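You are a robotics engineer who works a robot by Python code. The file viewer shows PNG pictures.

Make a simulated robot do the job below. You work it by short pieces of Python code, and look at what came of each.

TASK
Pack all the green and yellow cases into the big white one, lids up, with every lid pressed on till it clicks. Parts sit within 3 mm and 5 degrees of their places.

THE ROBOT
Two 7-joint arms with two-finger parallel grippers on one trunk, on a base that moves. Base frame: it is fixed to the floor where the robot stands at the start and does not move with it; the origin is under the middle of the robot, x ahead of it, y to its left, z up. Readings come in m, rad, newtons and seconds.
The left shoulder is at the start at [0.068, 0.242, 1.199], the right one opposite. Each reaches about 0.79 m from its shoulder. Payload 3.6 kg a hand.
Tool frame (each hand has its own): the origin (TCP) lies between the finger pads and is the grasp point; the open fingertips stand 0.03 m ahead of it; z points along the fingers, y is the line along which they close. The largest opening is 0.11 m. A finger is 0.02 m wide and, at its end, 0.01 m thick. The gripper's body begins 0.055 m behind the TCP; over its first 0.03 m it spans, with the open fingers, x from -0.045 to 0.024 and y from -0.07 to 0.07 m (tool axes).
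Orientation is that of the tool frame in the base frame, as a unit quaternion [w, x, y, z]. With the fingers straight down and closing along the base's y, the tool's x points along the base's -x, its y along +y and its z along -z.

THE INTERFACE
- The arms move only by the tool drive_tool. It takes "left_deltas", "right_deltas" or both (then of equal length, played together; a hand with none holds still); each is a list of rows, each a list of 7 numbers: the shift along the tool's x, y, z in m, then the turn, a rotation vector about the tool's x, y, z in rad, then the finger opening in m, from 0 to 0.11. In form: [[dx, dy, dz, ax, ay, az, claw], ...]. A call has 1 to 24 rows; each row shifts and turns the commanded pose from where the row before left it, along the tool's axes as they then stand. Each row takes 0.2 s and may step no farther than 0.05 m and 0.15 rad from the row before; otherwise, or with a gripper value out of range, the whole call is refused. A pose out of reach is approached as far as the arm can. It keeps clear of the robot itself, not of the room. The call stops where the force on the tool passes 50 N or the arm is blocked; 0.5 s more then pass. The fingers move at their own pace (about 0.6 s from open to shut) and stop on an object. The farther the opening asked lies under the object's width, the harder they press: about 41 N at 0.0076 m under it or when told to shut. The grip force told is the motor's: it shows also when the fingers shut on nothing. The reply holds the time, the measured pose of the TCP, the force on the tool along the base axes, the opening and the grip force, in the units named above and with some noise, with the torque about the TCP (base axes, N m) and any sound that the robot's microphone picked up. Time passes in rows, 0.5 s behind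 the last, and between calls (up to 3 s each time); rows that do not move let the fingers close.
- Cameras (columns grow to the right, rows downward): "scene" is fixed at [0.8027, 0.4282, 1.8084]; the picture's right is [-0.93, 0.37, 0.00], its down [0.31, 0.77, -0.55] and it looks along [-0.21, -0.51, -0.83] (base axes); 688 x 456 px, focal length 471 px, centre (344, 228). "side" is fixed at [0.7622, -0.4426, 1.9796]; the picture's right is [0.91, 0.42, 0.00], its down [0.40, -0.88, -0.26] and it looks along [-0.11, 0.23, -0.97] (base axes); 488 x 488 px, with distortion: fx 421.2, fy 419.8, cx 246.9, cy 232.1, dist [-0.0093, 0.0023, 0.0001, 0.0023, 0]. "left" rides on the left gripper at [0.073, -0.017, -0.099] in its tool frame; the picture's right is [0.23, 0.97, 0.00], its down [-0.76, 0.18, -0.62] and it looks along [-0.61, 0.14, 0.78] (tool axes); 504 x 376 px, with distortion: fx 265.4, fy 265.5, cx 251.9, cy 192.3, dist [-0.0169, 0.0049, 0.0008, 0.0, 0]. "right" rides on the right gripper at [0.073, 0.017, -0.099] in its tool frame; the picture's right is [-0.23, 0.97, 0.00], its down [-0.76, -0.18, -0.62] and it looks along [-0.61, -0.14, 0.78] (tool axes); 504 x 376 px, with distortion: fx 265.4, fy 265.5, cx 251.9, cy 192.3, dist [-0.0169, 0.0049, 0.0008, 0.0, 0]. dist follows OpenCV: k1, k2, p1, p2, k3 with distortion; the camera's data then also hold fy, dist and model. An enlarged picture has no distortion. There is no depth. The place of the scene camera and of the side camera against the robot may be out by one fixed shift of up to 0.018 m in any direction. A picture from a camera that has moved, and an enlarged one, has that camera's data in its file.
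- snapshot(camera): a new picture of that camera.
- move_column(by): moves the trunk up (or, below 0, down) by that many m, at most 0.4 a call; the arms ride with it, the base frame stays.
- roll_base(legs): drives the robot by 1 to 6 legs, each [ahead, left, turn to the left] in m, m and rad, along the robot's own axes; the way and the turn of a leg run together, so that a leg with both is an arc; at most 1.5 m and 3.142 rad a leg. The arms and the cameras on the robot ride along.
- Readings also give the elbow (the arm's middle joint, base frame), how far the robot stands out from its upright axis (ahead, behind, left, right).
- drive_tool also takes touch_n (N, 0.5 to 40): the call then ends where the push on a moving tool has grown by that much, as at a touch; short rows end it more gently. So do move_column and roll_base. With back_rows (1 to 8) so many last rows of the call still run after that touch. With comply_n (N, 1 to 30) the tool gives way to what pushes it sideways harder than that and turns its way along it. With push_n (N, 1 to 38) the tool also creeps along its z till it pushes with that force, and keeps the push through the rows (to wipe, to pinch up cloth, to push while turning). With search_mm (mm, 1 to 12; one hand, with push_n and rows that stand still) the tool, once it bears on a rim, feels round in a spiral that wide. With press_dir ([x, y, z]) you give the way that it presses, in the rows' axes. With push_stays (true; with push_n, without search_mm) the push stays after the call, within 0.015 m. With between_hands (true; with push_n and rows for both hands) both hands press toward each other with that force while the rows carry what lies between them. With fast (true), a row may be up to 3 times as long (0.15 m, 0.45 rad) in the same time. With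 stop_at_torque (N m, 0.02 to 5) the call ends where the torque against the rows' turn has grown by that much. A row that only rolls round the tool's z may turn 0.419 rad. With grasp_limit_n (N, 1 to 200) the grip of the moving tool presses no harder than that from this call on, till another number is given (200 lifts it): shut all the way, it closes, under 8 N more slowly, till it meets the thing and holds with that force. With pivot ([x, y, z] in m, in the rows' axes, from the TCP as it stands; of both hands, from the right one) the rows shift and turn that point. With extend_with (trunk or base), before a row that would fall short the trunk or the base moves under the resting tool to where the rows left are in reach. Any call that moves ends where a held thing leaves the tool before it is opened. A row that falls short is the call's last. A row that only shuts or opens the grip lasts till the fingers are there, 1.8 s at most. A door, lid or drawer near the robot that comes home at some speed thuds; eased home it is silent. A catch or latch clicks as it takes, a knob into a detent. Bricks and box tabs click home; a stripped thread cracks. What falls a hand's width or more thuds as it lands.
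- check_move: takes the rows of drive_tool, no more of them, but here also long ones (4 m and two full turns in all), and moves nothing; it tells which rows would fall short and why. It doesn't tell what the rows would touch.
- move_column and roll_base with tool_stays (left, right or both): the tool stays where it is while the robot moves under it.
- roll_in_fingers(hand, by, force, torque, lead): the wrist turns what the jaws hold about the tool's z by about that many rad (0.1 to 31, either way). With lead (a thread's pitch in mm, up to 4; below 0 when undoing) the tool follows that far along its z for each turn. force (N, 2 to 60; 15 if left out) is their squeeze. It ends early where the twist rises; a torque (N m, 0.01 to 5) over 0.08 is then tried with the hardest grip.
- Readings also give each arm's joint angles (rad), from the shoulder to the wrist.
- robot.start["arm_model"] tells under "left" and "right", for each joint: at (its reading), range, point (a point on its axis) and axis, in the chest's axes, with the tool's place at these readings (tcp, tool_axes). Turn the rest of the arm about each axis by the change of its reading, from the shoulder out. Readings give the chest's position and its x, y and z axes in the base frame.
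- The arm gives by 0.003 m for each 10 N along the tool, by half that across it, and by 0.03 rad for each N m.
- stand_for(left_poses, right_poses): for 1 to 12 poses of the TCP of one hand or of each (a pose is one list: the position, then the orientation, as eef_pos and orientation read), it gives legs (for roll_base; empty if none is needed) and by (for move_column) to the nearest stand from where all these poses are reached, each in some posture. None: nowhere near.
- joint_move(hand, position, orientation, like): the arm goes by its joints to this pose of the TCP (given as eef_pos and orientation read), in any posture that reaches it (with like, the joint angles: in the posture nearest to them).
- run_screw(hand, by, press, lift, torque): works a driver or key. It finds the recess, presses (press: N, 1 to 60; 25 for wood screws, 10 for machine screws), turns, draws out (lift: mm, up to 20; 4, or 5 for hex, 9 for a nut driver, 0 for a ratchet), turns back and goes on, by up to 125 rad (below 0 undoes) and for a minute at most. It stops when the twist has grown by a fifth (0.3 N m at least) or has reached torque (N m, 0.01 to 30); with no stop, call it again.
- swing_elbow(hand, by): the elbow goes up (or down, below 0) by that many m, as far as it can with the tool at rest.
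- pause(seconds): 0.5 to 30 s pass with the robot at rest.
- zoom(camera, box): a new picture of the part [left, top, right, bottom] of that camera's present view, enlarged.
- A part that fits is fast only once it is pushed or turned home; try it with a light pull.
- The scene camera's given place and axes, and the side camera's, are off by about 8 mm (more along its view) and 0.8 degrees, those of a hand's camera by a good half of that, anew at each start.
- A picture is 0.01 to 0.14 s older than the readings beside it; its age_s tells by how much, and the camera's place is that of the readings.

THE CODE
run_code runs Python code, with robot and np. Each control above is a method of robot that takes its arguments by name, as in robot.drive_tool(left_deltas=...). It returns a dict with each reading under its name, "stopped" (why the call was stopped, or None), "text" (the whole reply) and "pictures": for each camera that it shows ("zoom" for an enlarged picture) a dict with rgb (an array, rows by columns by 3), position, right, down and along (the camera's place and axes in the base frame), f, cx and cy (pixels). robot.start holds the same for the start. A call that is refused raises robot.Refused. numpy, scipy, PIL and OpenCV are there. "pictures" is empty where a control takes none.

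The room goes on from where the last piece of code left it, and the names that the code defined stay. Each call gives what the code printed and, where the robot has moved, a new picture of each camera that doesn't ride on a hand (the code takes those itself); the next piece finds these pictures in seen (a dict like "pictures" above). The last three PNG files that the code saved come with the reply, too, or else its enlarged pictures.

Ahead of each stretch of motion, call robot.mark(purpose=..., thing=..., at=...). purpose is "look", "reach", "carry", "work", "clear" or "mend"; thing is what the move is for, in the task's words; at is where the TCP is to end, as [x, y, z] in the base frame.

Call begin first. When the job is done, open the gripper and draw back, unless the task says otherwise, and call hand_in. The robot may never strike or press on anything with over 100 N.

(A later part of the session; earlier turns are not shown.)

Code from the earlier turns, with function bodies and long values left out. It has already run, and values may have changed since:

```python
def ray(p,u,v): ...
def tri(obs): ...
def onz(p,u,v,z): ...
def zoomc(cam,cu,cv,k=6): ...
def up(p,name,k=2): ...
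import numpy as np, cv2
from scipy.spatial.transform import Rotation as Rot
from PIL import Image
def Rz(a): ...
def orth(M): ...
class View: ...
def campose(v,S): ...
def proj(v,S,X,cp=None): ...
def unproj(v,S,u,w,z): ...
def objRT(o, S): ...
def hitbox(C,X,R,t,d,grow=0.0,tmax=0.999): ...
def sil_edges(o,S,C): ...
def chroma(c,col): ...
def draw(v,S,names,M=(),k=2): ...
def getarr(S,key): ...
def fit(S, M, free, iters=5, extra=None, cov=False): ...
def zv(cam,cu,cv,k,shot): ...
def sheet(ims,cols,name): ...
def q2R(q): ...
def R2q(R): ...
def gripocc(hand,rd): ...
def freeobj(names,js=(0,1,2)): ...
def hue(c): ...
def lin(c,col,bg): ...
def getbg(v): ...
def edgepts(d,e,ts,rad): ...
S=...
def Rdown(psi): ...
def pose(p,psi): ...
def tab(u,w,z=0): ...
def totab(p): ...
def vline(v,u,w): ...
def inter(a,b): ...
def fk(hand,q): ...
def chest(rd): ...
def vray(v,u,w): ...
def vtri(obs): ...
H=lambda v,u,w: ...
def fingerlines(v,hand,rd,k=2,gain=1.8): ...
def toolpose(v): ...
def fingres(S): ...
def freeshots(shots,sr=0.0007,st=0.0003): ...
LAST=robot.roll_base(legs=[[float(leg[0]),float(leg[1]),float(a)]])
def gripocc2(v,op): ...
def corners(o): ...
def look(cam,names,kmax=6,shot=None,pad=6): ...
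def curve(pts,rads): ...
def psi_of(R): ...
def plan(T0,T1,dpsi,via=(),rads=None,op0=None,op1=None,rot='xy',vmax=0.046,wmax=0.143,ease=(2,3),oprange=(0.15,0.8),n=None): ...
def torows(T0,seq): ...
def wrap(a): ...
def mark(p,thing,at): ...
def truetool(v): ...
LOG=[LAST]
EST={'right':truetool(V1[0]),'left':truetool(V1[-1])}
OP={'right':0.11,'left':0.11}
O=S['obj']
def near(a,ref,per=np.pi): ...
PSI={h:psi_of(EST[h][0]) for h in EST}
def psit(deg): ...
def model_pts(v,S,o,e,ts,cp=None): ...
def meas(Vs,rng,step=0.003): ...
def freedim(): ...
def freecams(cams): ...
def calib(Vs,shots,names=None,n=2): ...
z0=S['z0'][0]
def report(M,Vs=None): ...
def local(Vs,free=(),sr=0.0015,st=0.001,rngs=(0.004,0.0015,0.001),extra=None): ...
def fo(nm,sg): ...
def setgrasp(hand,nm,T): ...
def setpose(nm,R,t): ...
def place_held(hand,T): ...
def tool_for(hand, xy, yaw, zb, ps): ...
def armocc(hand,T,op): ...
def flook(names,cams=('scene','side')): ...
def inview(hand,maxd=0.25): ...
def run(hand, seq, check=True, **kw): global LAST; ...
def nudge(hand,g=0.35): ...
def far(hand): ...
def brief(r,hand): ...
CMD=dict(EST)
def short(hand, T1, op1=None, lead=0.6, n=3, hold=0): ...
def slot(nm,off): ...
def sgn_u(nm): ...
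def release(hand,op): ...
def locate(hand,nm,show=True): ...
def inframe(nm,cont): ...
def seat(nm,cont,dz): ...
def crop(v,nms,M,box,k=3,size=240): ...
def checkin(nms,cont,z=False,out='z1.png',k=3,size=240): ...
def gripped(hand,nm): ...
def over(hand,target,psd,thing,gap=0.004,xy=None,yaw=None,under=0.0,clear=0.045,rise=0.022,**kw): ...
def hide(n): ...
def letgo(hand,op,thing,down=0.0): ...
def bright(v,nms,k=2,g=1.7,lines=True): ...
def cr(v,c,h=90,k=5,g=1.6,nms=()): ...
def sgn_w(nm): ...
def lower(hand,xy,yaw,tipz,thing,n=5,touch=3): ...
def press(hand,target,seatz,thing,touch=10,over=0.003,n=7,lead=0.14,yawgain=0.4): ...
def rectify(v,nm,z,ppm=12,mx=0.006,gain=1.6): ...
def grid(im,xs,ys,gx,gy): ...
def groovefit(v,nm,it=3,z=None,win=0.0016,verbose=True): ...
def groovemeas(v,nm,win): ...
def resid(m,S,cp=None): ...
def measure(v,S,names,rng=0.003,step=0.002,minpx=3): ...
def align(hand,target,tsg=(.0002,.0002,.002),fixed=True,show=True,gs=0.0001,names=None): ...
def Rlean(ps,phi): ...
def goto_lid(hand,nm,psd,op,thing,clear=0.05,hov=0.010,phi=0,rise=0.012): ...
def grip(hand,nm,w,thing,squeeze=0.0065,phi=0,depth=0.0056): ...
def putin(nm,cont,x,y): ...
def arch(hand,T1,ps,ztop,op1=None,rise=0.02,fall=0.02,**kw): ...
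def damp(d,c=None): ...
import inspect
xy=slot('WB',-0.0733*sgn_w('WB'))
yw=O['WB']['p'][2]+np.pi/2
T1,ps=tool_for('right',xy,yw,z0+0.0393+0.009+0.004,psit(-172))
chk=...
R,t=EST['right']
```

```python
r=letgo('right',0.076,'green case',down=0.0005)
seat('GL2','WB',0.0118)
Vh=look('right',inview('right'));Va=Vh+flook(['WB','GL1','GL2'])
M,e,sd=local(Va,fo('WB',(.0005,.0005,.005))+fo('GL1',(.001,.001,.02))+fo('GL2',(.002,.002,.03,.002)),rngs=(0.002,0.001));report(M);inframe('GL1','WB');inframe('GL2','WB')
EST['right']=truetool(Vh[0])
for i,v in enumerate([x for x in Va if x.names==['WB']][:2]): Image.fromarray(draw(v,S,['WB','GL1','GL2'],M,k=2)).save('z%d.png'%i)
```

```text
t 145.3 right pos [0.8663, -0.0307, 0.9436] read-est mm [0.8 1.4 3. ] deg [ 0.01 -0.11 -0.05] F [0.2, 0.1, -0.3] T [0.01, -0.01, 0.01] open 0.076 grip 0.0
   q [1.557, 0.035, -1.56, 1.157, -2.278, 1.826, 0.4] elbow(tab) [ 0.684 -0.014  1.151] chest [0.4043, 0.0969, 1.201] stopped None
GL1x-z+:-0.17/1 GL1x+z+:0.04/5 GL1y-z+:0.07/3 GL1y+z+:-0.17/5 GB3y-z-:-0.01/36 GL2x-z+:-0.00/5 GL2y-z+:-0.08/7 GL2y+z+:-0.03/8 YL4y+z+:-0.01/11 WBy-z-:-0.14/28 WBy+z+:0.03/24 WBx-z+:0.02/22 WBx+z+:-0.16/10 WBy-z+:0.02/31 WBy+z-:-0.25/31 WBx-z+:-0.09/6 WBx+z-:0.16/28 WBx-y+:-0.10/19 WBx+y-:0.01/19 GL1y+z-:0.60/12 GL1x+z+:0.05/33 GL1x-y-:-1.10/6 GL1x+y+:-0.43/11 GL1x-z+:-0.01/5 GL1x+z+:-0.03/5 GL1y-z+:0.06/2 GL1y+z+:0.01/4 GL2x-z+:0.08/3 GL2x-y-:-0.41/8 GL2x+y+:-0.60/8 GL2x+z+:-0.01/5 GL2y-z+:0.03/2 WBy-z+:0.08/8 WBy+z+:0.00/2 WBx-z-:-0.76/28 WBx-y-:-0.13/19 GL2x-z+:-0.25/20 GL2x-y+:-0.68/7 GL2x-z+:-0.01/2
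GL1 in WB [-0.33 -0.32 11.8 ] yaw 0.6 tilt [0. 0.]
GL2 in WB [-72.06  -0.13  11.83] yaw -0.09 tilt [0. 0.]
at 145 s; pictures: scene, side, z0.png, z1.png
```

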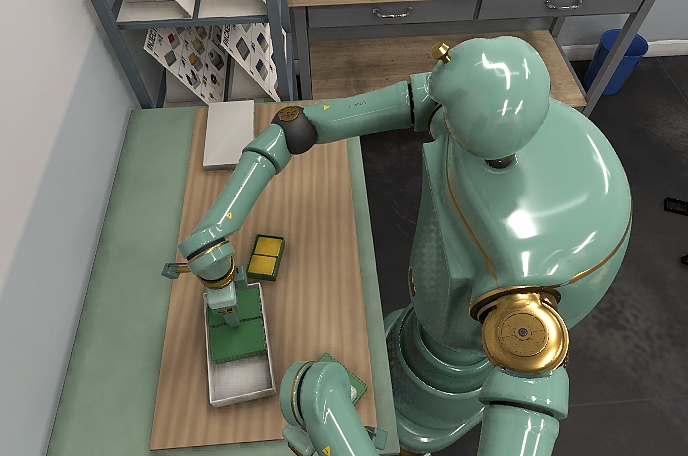

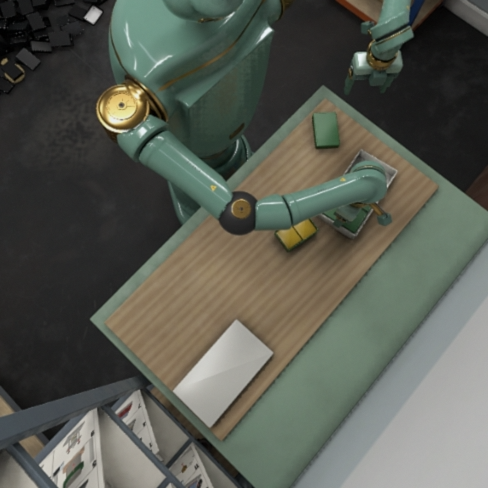

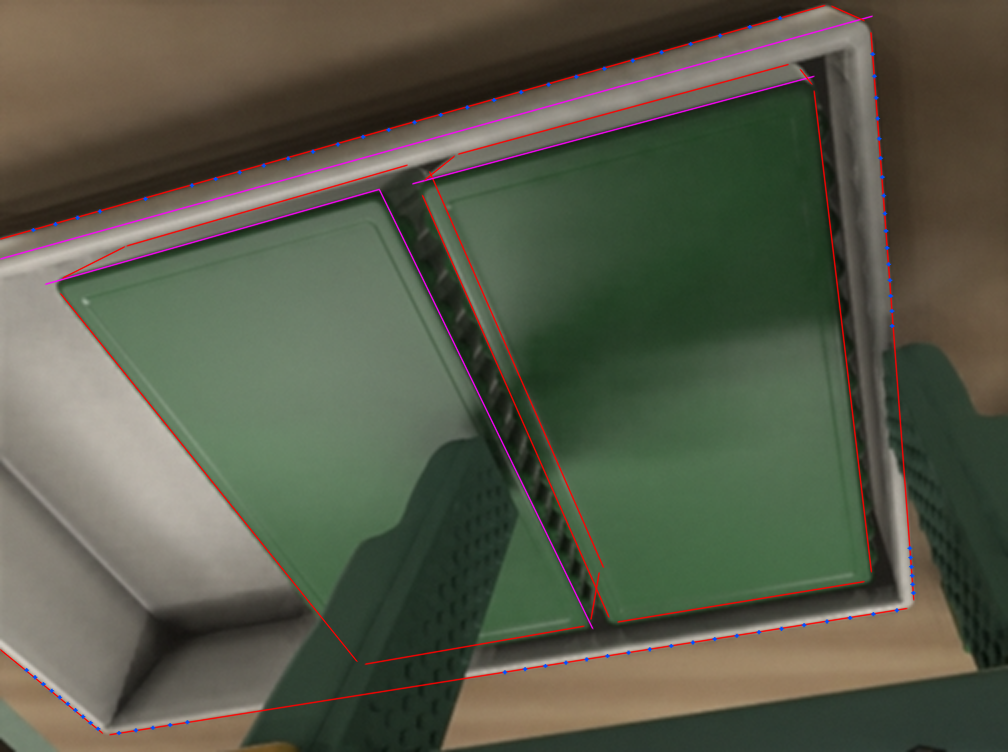

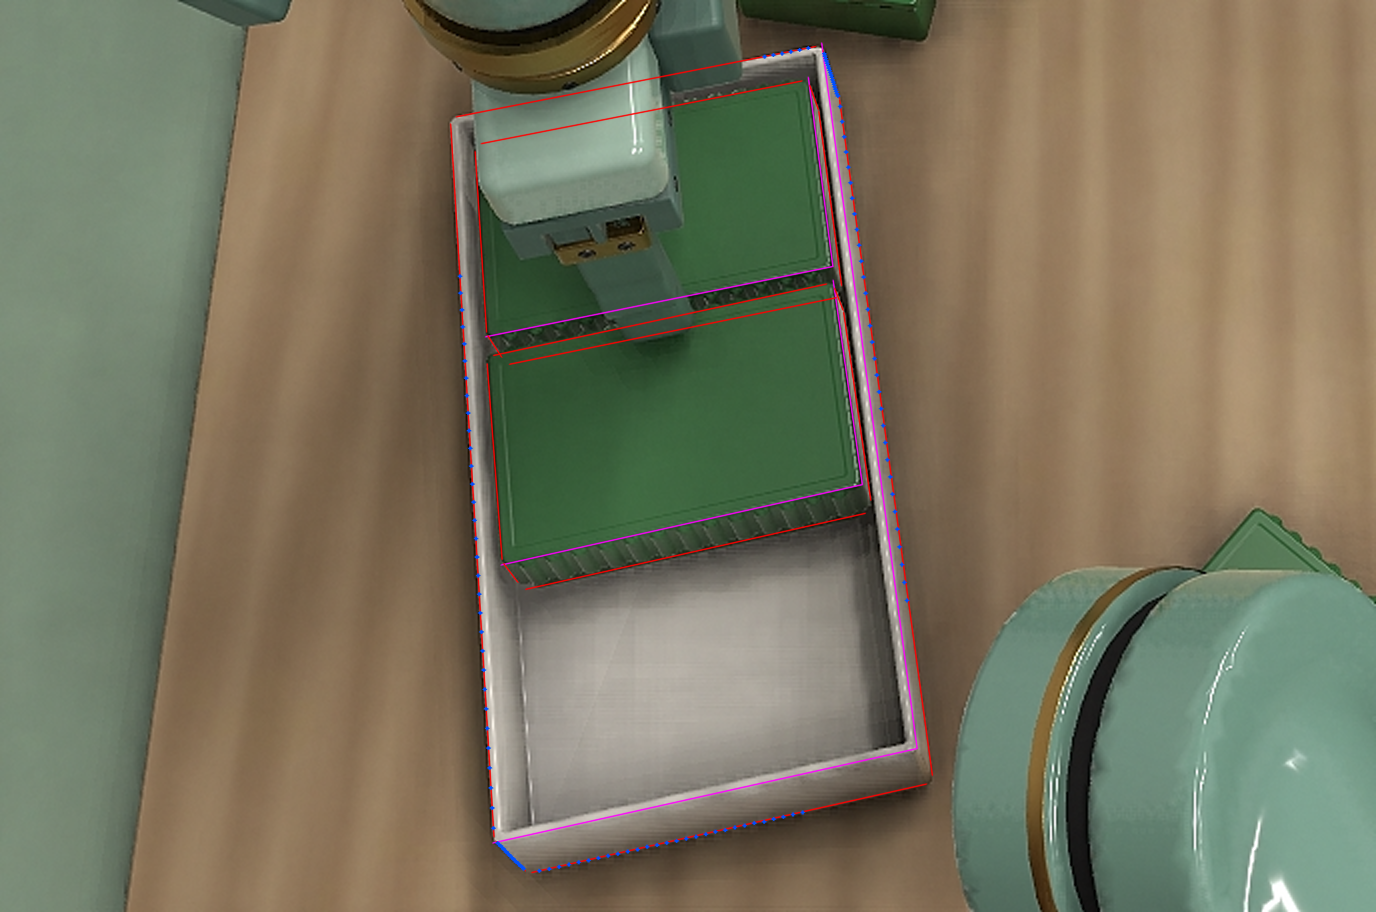

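```python
import dis,io
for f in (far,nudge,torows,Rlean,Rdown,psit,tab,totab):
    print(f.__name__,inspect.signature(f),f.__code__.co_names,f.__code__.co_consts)
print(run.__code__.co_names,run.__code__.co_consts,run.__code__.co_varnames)
def wire(v,segs,k=2):
    im=cv2.resize(np.asarray(v.rgb).astype(np.uint8),None,fx=k,fy=k,interpolation=cv2.INTER_CUBIC)
    for a,b,c in segs:
        uv,_=proj(v,S,np.array([a,b]));cv2.line(im,tuple(int(x) for x in uv[0]*k),tuple(int(x) for x in uv[1]*k),c,1,cv2.LINE_AA)
    return im
segs=[]
for z in(0.871,0.95,1.05,1.15,1.25):
    segs.append((tab(0.705,-0.457,z),tab(1.1,-0.457,z),(255,0,0)))
segs.append((tab(0.705,-0.457,0.85),tab(0.705,-0.457,1.3),(255,0,0)))
v1=zv('scene',215,75,3,'f');v2=zv('side',130,400,2.5,'f')
Image.fromarray(wire(v1,segs)).save('z0.png');Image.fromarray(wire(v2,segs)).save('z1.png')
```

```text
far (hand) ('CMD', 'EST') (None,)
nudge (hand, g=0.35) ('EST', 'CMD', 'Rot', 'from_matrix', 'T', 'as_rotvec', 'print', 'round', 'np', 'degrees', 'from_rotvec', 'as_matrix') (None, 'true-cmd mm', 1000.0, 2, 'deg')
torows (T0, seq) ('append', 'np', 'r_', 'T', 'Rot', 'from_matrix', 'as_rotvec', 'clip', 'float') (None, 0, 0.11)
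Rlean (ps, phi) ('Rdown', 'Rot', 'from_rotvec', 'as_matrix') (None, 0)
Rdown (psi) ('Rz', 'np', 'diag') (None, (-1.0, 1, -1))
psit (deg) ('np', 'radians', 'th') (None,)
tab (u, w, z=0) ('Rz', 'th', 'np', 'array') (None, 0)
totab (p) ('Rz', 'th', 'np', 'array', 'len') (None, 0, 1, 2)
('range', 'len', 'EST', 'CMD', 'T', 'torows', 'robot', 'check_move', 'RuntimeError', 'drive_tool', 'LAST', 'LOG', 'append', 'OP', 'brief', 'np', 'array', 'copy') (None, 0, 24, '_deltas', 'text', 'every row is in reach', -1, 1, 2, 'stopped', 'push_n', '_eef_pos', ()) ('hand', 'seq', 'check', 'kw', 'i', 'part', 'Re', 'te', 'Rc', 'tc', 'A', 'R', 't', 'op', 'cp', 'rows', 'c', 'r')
at 145 s; pictures: z0.png, z1.png
```

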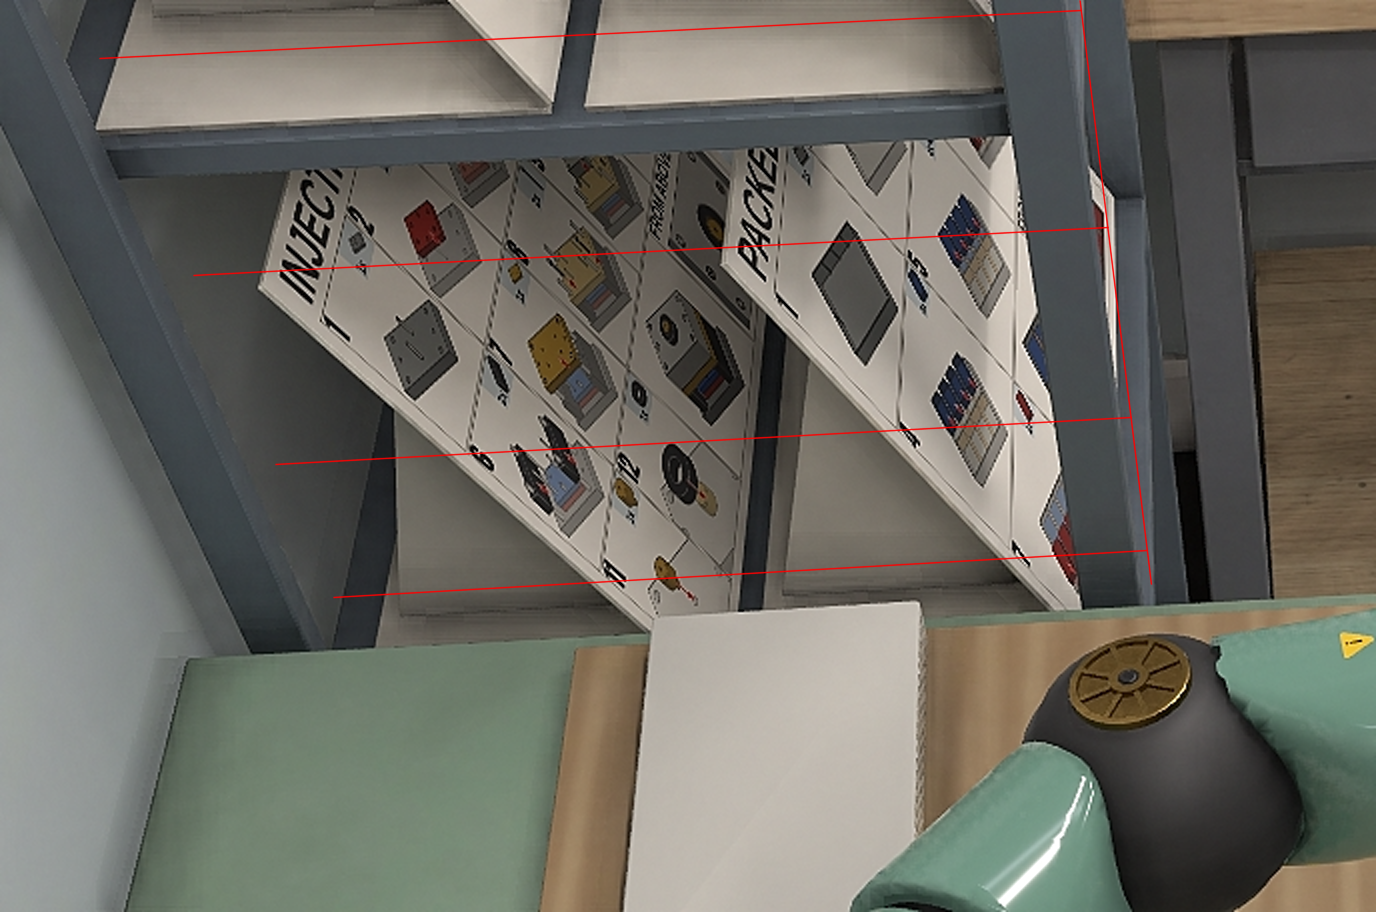

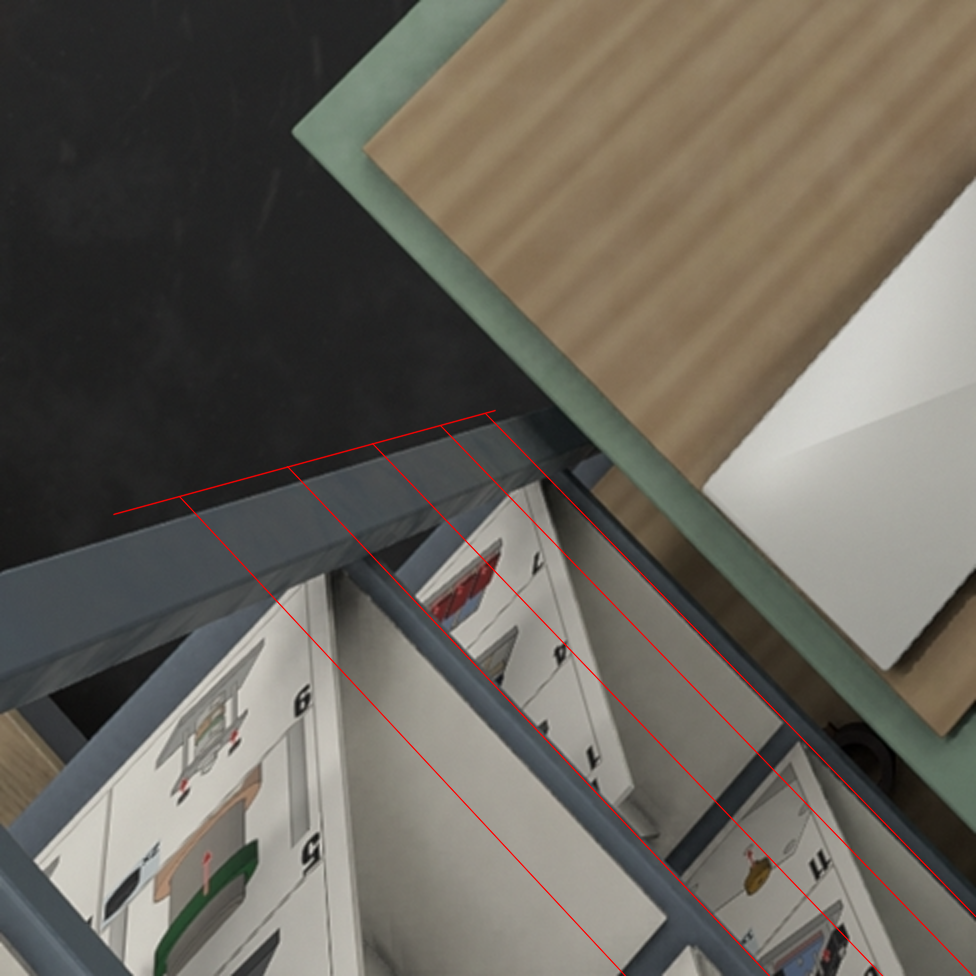

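```python
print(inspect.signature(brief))
def run2(seqs,check=True,**kw):
    global LAST
    n=max(len(s) for s in seqs.values());seqs={h:list(s)+[s[-1]]*(n-len(s)) for h,s in seqs.items()}
    rows={h+'_deltas':torows(EST[h],s) for h,s in seqs.items()}
    if check:
        c=robot.check_move(**rows)['text']
        if 'short' in c or 'every row is in reach' not in c: raise RuntimeError(c)
    r=robot.drive_tool(**rows,**kw);LAST=r;LOG.append(r)
    for h,s in seqs.items():
        Re,te=EST[h];Rc,tc=CMD[h];A=Rc@Re.T;R,t,op=s[-1]
        CMD[h]=(A@R,tc+A@(t-te));EST[h]=(R,t);OP[h]=op
    return r
def keypts(R,t,op):
    P=[[x,y,0.03] for x in(-.01,.01) for y in(-op/2-.01,op/2+.01)]+[[x,y,z] for x in(-.045,.024) for y in(-.07,.07) for z in(-.055,-.085)]+[[x,y,z] for x in(-.06,.06) for y in(-.07,.07) for z in(-.13,-.24)]+[[.073+a,.017+b,-.099+c] for a in(-.02,.02) for b in(-.02,.02) for c in(-.02,.02)]
    return np.array([totab(p) for p in np.array(P)@R.T+t])
o=O['WL'];dW=np.array([np.cos(o['p'][2]),np.sin(o['p'][2]),0]);dW*=np.sign(totab(dW)[1])
psR=near(o['p'][2],psit(-90),np.pi);PHI=np.radians(25)
RH=Rlean(psR,PHI)
if totab(RH[:,2])[1]>0: PHI=-PHI;RH=Rlean(psR,PHI)
print(np.degrees(PHI),np.round([totab(RH[:,i]) for i in range(3)],3))
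sH=0.01/np.cos(PHI)+0.0135*np.tan(abs(PHI))+0.006
tipH=np.r_[o['p'][:2],z0+0.010]-dW*(0.117+sH);TH=(RH,tipH-RH[:,2]*0.03)
far('right');seqR=arch('right',TH,psR,z0+0.03+0.085,op1=0.08,rise=0.018,fall=0.035)
for Rr,tt,op in seqR:
    K=keypts(Rr,tt,op);print(np.round(totab(tt),3),'tipz',round(K[:4,2].min()-z0,3),'minw tip/body',K[:4,1].min().round(3),K[4:,1].min().round(3),'min z body',(K[4:,2].min()-z0).round(3),round(np.degrees(psi_of(Rr))+17.6))
print(len(seqR),robot.check_move(right_deltas=torows(EST['right'],seqR))['text'])
```

```text
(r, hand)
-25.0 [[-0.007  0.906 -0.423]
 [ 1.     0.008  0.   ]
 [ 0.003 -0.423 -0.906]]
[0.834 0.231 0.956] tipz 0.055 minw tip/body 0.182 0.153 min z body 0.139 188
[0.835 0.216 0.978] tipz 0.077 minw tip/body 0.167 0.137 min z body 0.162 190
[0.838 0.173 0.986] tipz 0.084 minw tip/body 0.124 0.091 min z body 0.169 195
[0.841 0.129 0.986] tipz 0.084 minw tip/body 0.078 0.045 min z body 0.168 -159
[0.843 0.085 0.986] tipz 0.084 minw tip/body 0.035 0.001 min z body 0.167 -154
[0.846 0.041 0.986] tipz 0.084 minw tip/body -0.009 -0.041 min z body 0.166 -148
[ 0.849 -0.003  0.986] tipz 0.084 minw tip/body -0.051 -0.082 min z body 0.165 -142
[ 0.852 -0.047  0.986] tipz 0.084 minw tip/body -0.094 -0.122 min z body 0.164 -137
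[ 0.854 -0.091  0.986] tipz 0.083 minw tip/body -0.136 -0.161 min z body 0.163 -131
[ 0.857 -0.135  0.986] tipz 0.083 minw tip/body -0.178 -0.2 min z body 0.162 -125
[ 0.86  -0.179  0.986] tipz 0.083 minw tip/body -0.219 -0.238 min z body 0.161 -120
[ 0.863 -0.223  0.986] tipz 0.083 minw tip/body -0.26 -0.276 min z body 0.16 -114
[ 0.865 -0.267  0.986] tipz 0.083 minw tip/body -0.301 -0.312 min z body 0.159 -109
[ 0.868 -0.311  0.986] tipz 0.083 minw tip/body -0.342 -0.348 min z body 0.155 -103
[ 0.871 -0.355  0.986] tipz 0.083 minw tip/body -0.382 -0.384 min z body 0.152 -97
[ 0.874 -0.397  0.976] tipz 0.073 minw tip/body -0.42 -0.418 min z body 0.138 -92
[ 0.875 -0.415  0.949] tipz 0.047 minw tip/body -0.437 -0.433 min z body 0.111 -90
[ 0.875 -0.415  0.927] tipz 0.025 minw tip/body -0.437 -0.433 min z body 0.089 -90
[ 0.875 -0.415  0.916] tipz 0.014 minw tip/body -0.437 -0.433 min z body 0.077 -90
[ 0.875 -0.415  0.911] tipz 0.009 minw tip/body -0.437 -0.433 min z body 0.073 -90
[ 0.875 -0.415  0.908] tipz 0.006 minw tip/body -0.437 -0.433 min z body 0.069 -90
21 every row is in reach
at 145 s; pictures: scene, side
```

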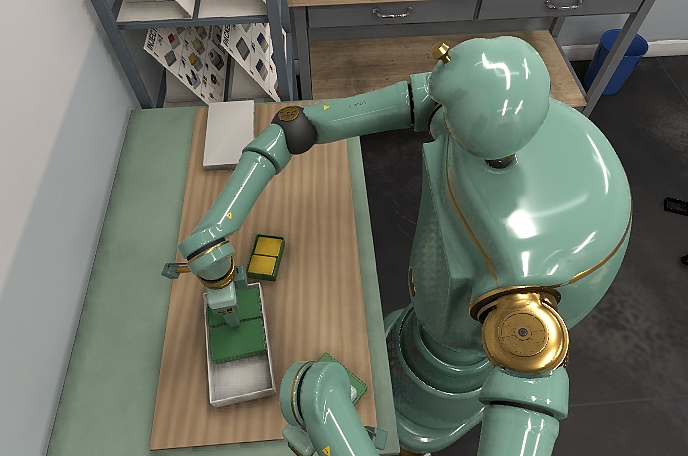

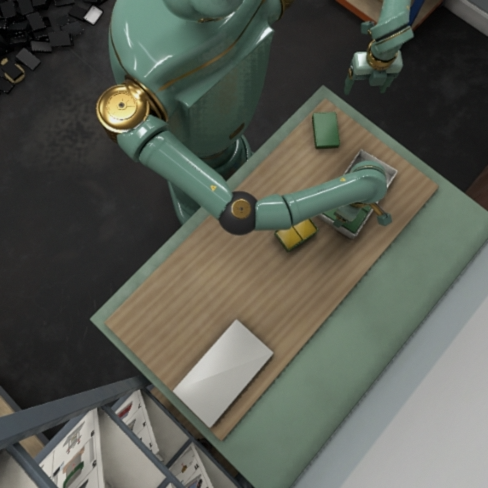

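```python
far('left');o=O['GL3'];psL=near(o['p'][2],psit(-44),np.pi/2);R1=Rdown(psL)
tgL=np.array([*o['p'][:2],z0+0.0225+0.010+0.03]);R0,t0=EST['left']
def bez(T0,T1,ctrl,n,op0,op1,rotend=0.8):
    R0,t0=T0;R1,t1=T1;rv=Rot.from_matrix(R1@R0.T).as_rotvec();P=[t0]+[np.array(c) for c in ctrl]+[t1];seq=[]
    from math import comb
    m=len(P)-1
    for i in range(1,n+1):
        s=i/n;s=s*s*(3-2*s);a=min(1,s/rotend)
        seq.append((Rot.from_rotvec(rv*a).as_matrix()@R0,sum(comb(m,k)*s**k*(1-s)**(m-k)*P[k] for k in range(m+1)),op0+(op1-op0)*min(1,s/0.7)))
    return seq
seqL=bez(EST['left'],(R1,tgL),[tgL+[0,0,0.075]],10,OP['left'],0.085)
print(totab(t0),np.round(torows(EST['left'],seqL),3))
seqL=[(R0,t0,OP['left'])]*(len(seqR)-10)+seqL
mark('reach','white lid (right hand) and green lid (left hand)',TH[1])
r=run2({'left':seqL,'right':seqR});PSI['left']=psL;PSI['right']=psR
brief(r,'left');brief(r,'right')
Vh,M=locate('left','GL3')
R,t=EST['left'];print('tip-lid',((t+R[:,2]*0.03)[:2]-O['GL3']['p'][:2])*1e3,(t[2]-0.03-z0))
up(robot.snapshot(camera='right')['pictures']['right'],'z1.png')
```

```text
[0.66 0.5  1.02] [[-0.003 -0.005  0.001  0.    -0.    -0.     0.085]
 [-0.007 -0.013  0.002  0.    -0.    -0.     0.085]
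 [-0.01  -0.017  0.005  0.    -0.    -0.     0.085]
 [-0.01  -0.017  0.008  0.    -0.    -0.     0.085]
 [-0.009 -0.015  0.011  0.    -0.    -0.001  0.085]
 [-0.007 -0.011  0.014  0.    -0.    -0.001  0.085]
 [-0.004 -0.007  0.015  0.    -0.    -0.     0.085]
 [-0.002 -0.003  0.015  0.    -0.    -0.     0.085]
 [-0.001 -0.001  0.011  0.     0.     0.     0.085]
 [-0.    -0.     0.004  0.     0.     0.     0.085]]
t 150.0 left pos [0.7253, 0.1901, 0.9364] read-est mm [-1.6  1.4  2.9] deg [ 0.22  0.14 -0.06] F [0.5, -0.8, 0.1] T [0.02, -0.03, -0.02] open 0.0849 grip 0.0
   q [1.173, 0.906, -1.281, 2.405, 1.981, -2.122, 1.407] elbow(tab) [0.575 0.68  1.098] chest [0.4039, 0.0965, 1.201] stopped None
t 150.0 right pos [0.7082, -0.6598, 0.9063] read-est mm [-0.   0.6 -1.9] deg [ 0.12 -0.09 -0.1 ] F [-0.4, -0.2, 0.2] T [0.0, -0.01, 0.02] open 0.08 grip 0.2
   q [1.555, 0.7, -1.948, 0.4, -2.0, 1.37, -2.166] elbow(tab) [ 0.621 -0.21   1.151] chest [0.4039, 0.0965, 1.201] stopped None
GL3x+z+:0.01/5 GL3y-z+:-0.00/8 GL3y+z+:-0.00/8
fit 0.027 sd [1.46 1.46 1.39 0.35 0.35 0.34] shot [-0.37  0.06 -0.26  0.21 -1.71 -0.12]
tip-lid [-1.0532  0.0462] 0.036188152464167844
at 150 s; pictures: scene, side, z0.png, z1.png
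```

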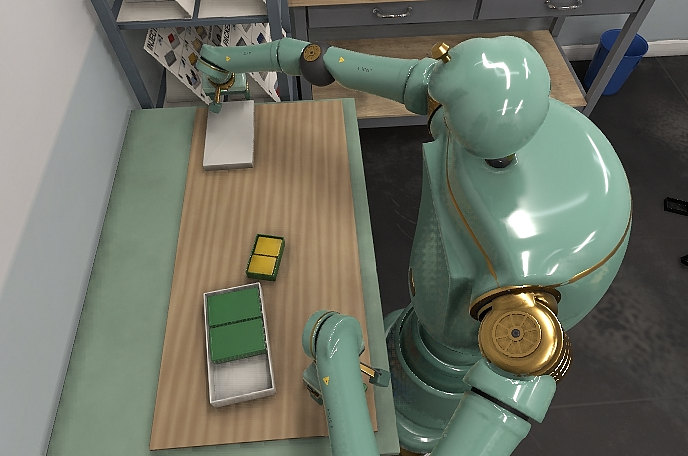

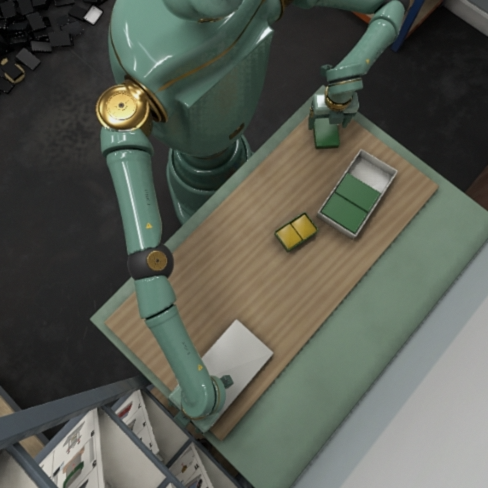

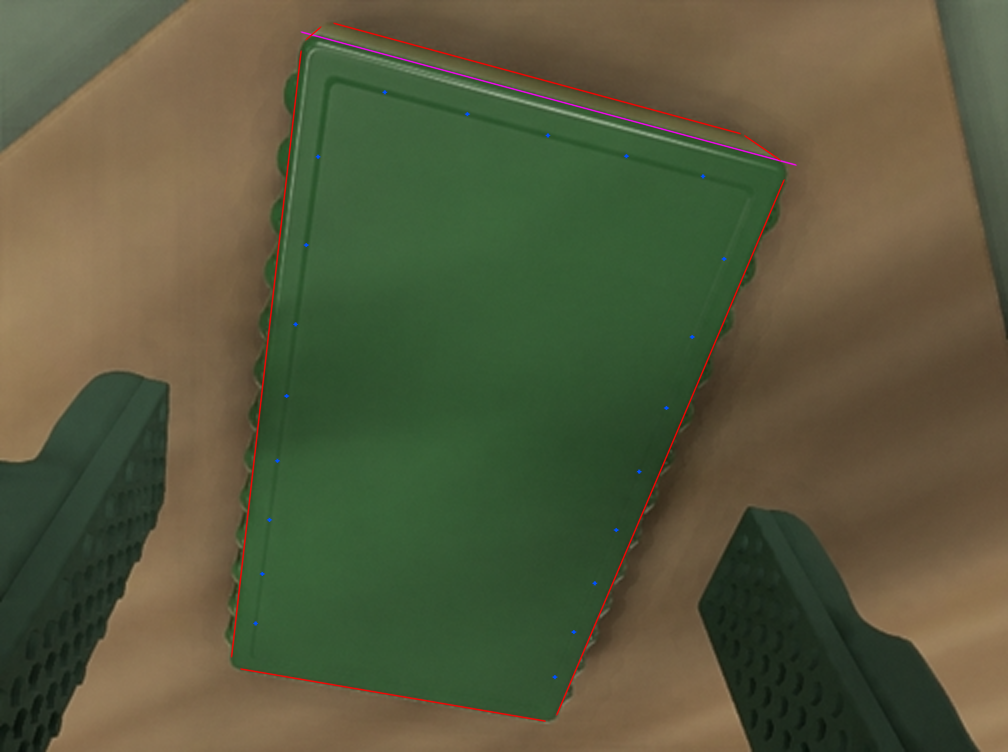

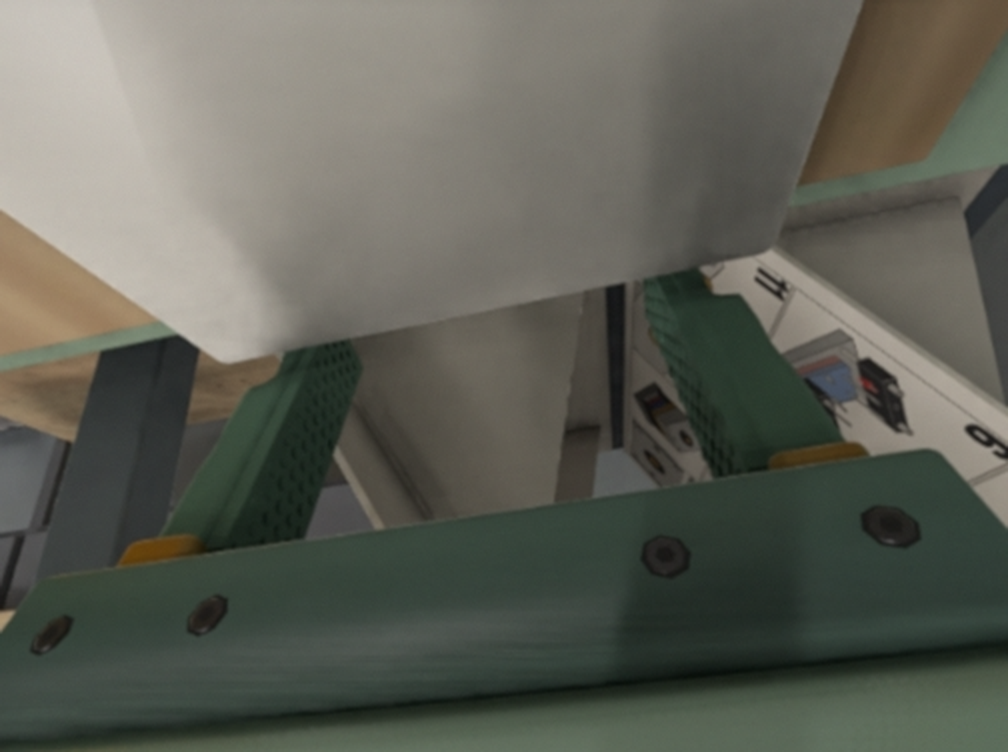

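```python
def route(hand,pts,op):
    T=EST[hand];ps=PSI[hand];seq=[]
    for xy,z,psd in pts:
        p=psit(psd);T1=(Rdown(p),np.r_[xy,z]);n=max(1,int(np.ceil(abs(p-ps)/0.6)))
        for i in range(1,n+1):seq.append((Rdown(ps+(p-ps)*i/n),T[1]+(T1[1]-T[1])*i/n,op))
        T=T1;ps=p
    return robot.check_move(**{hand+'_deltas':torows(EST[hand],seq)})['text']
xyL=slot('WB',0.0733*sgn_w('WB'))
c=route('left',[(O['GL3']['p'][:2],0.918,-44),(O['GL3']['p'][:2],0.97,-44),(O['GB3']['p'][:2],0.97,-103.4),(O['GB3']['p'][:2],0.92,-103.4),(O['GB3']['p'][:2],0.99,-103.4),(xyL,0.99,-172),(xyL,0.94,-172)],0.085);print(c)
r=grip('left','GL3',0.0694,'green lid',squeeze=0.0075,depth=0.0054)
Vh=gripped('left','GL3')
```

```text
every row is in reach
t 152.1 left pos [0.7266, 0.1886, 0.9173] read-est mm [ 0.2 -0.2 -0.7] deg [ 0.09  0.02 -0.05] F [0.18, -0.06, 0.02] T [-0.02, -0.06, 0.0] open 0.0689 grip 40.9
   q [1.107, 0.901, -1.286, 2.379, 1.892, -2.093, 1.361] elbow(tab) [0.567 0.681 1.081] chest [0.4041, 0.0966, 1.201] stopped None
GL3x+z+:0.00/5 GL3y-z+:-0.02/8 GL3y+z+:0.06/8
fit 0.064 sd [1.48 1.48 1.5  0.9  0.9  0.32] shot [ 0.04  0.06  0.01  0.17 -0.11 -0.34]
grasp GL3 [-0.21  0.03 45.67] yaw/tilt deg [-0.02  0.24 -0.02]
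true-cmd mm [-1.21  0.62  2.3 ] deg [ 0.21  0.13 -0.01]
at 152 s; pictures: scene, side, z0.png
```

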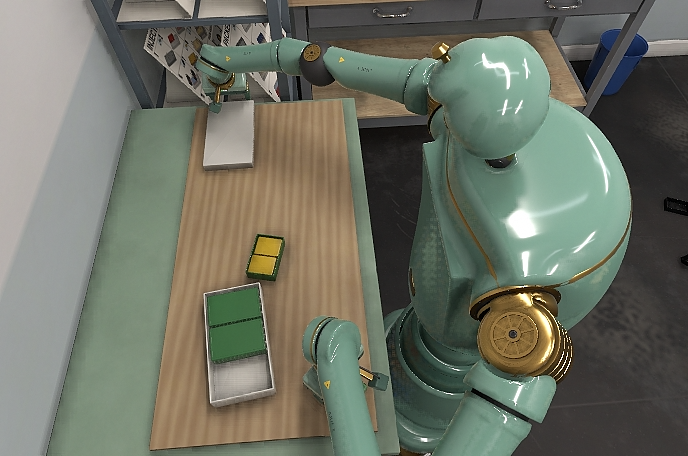

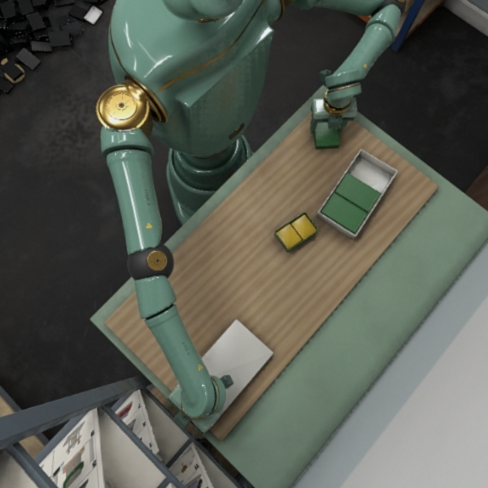

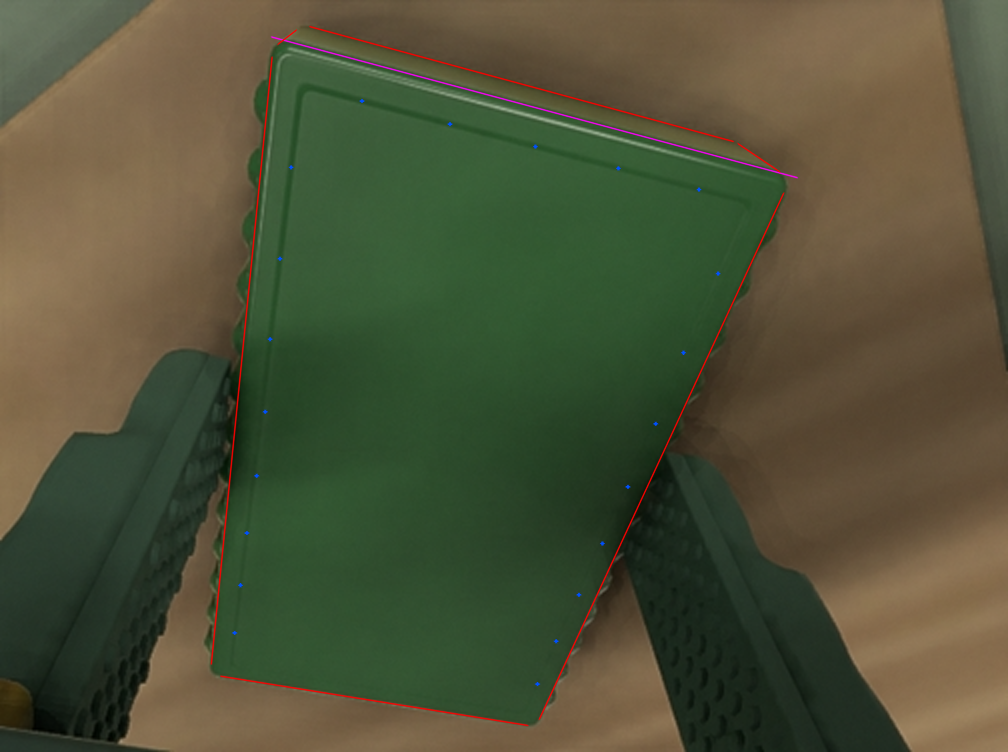

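```python
checkin(['YL4','YL6'],'GB3',out='chk.png')
hide('YL4');hide('YL6')
r=over('left','GB3',-103.4,'green lid',gap=0.0045,rise=0.030,clear=0.058)
Vs,M=align('left','GB3',gs=0.0002)
```

```text
YL4x-z+:0.02/22 YL4x-y-:-0.00/4 YL6x-z+:0.37/5 YL6x+z-:1.60/4 GB3y-z+:0.12/40 GB3y+z-:-0.07/40 GB3x-z+:-0.03/32 GB3x+z-:0.12/32 GB3x-y+:-0.04/14 GB3x+y-:-0.02/14 YL4x+z+:0.03/13 YL6x+z+:0.15/8 GB3y-z-:-0.01/35 GB3y+z+:0.14/40 GB3x-z-:-0.08/32 GB3x+z+:-0.12/32 GB3x-y+:-0.11/14 GB3x+y-:-0.35/14
YL4 in GB3 [-24.73   0.34   8.7 ] yaw 0.22 tilt [0. 0.]
YL6 in GB3 [25.09 -3.12  8.7 ] yaw 8.5 tilt [0. 0.]
[0.06 0.08 1.9  0.18 0.34 8.3  1.15 2.77 7.92]
14
t 155.9 left pos [0.7691, -0.1299, 0.9514] read-est mm [0.2 0.4 0.6] deg [-0.06  0.07  0.26] F [0.6, -0.3, -0.4] T [0.03, 0.02, 0.0] open 0.0689 grip 40.3
   q [1.269, -0.188, -1.152, 1.208, 1.833, -2.334, 0.298] elbow(tab) [0.658 0.366 1.083] chest [0.4051, 0.0958, 1.2014] stopped None
left GL3x-z+:0.08/5 GL3x+z+:-0.02/5 GL3y-z+:0.22/8 GL3y+z+:-0.03/8
scene GL3x+y-:0.22/11 GB3x+z-:0.02/11 GB3x+y-:-0.05/13
side GL3y+z+:0.53/2 GL3x-y+:-0.13/11 GL3x-z+:-0.03/5 GL3y+z+:0.01/1 GB3y-z-:-0.01/20 GB3x-z-:0.05/32 GB3x-y+:-0.33/4
fit 0.077 sd [1.49 1.48 1.45 0.28 0.34 0.96] shot [-0.3  -0.05  0.01 -0.07 -1.54 -0.39] tie [-0.5 -0.2 -0.3  0.2  0.9  0.4]
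true-est mm [-0.15 -0.31  0.58] deg [-0.02 -0.    0.18]
grasp GL3 [-0.24 -0.02 45.73] yaw/tilt deg [ 0.04  0.09 -0.04]
held in target frame mm [-0.47  0.1  34.71] yaw 0.09 tilt [-0.04 -0.13]
at 156 s; pictures: scene, side, z0.png, z1.png, z2.png
```

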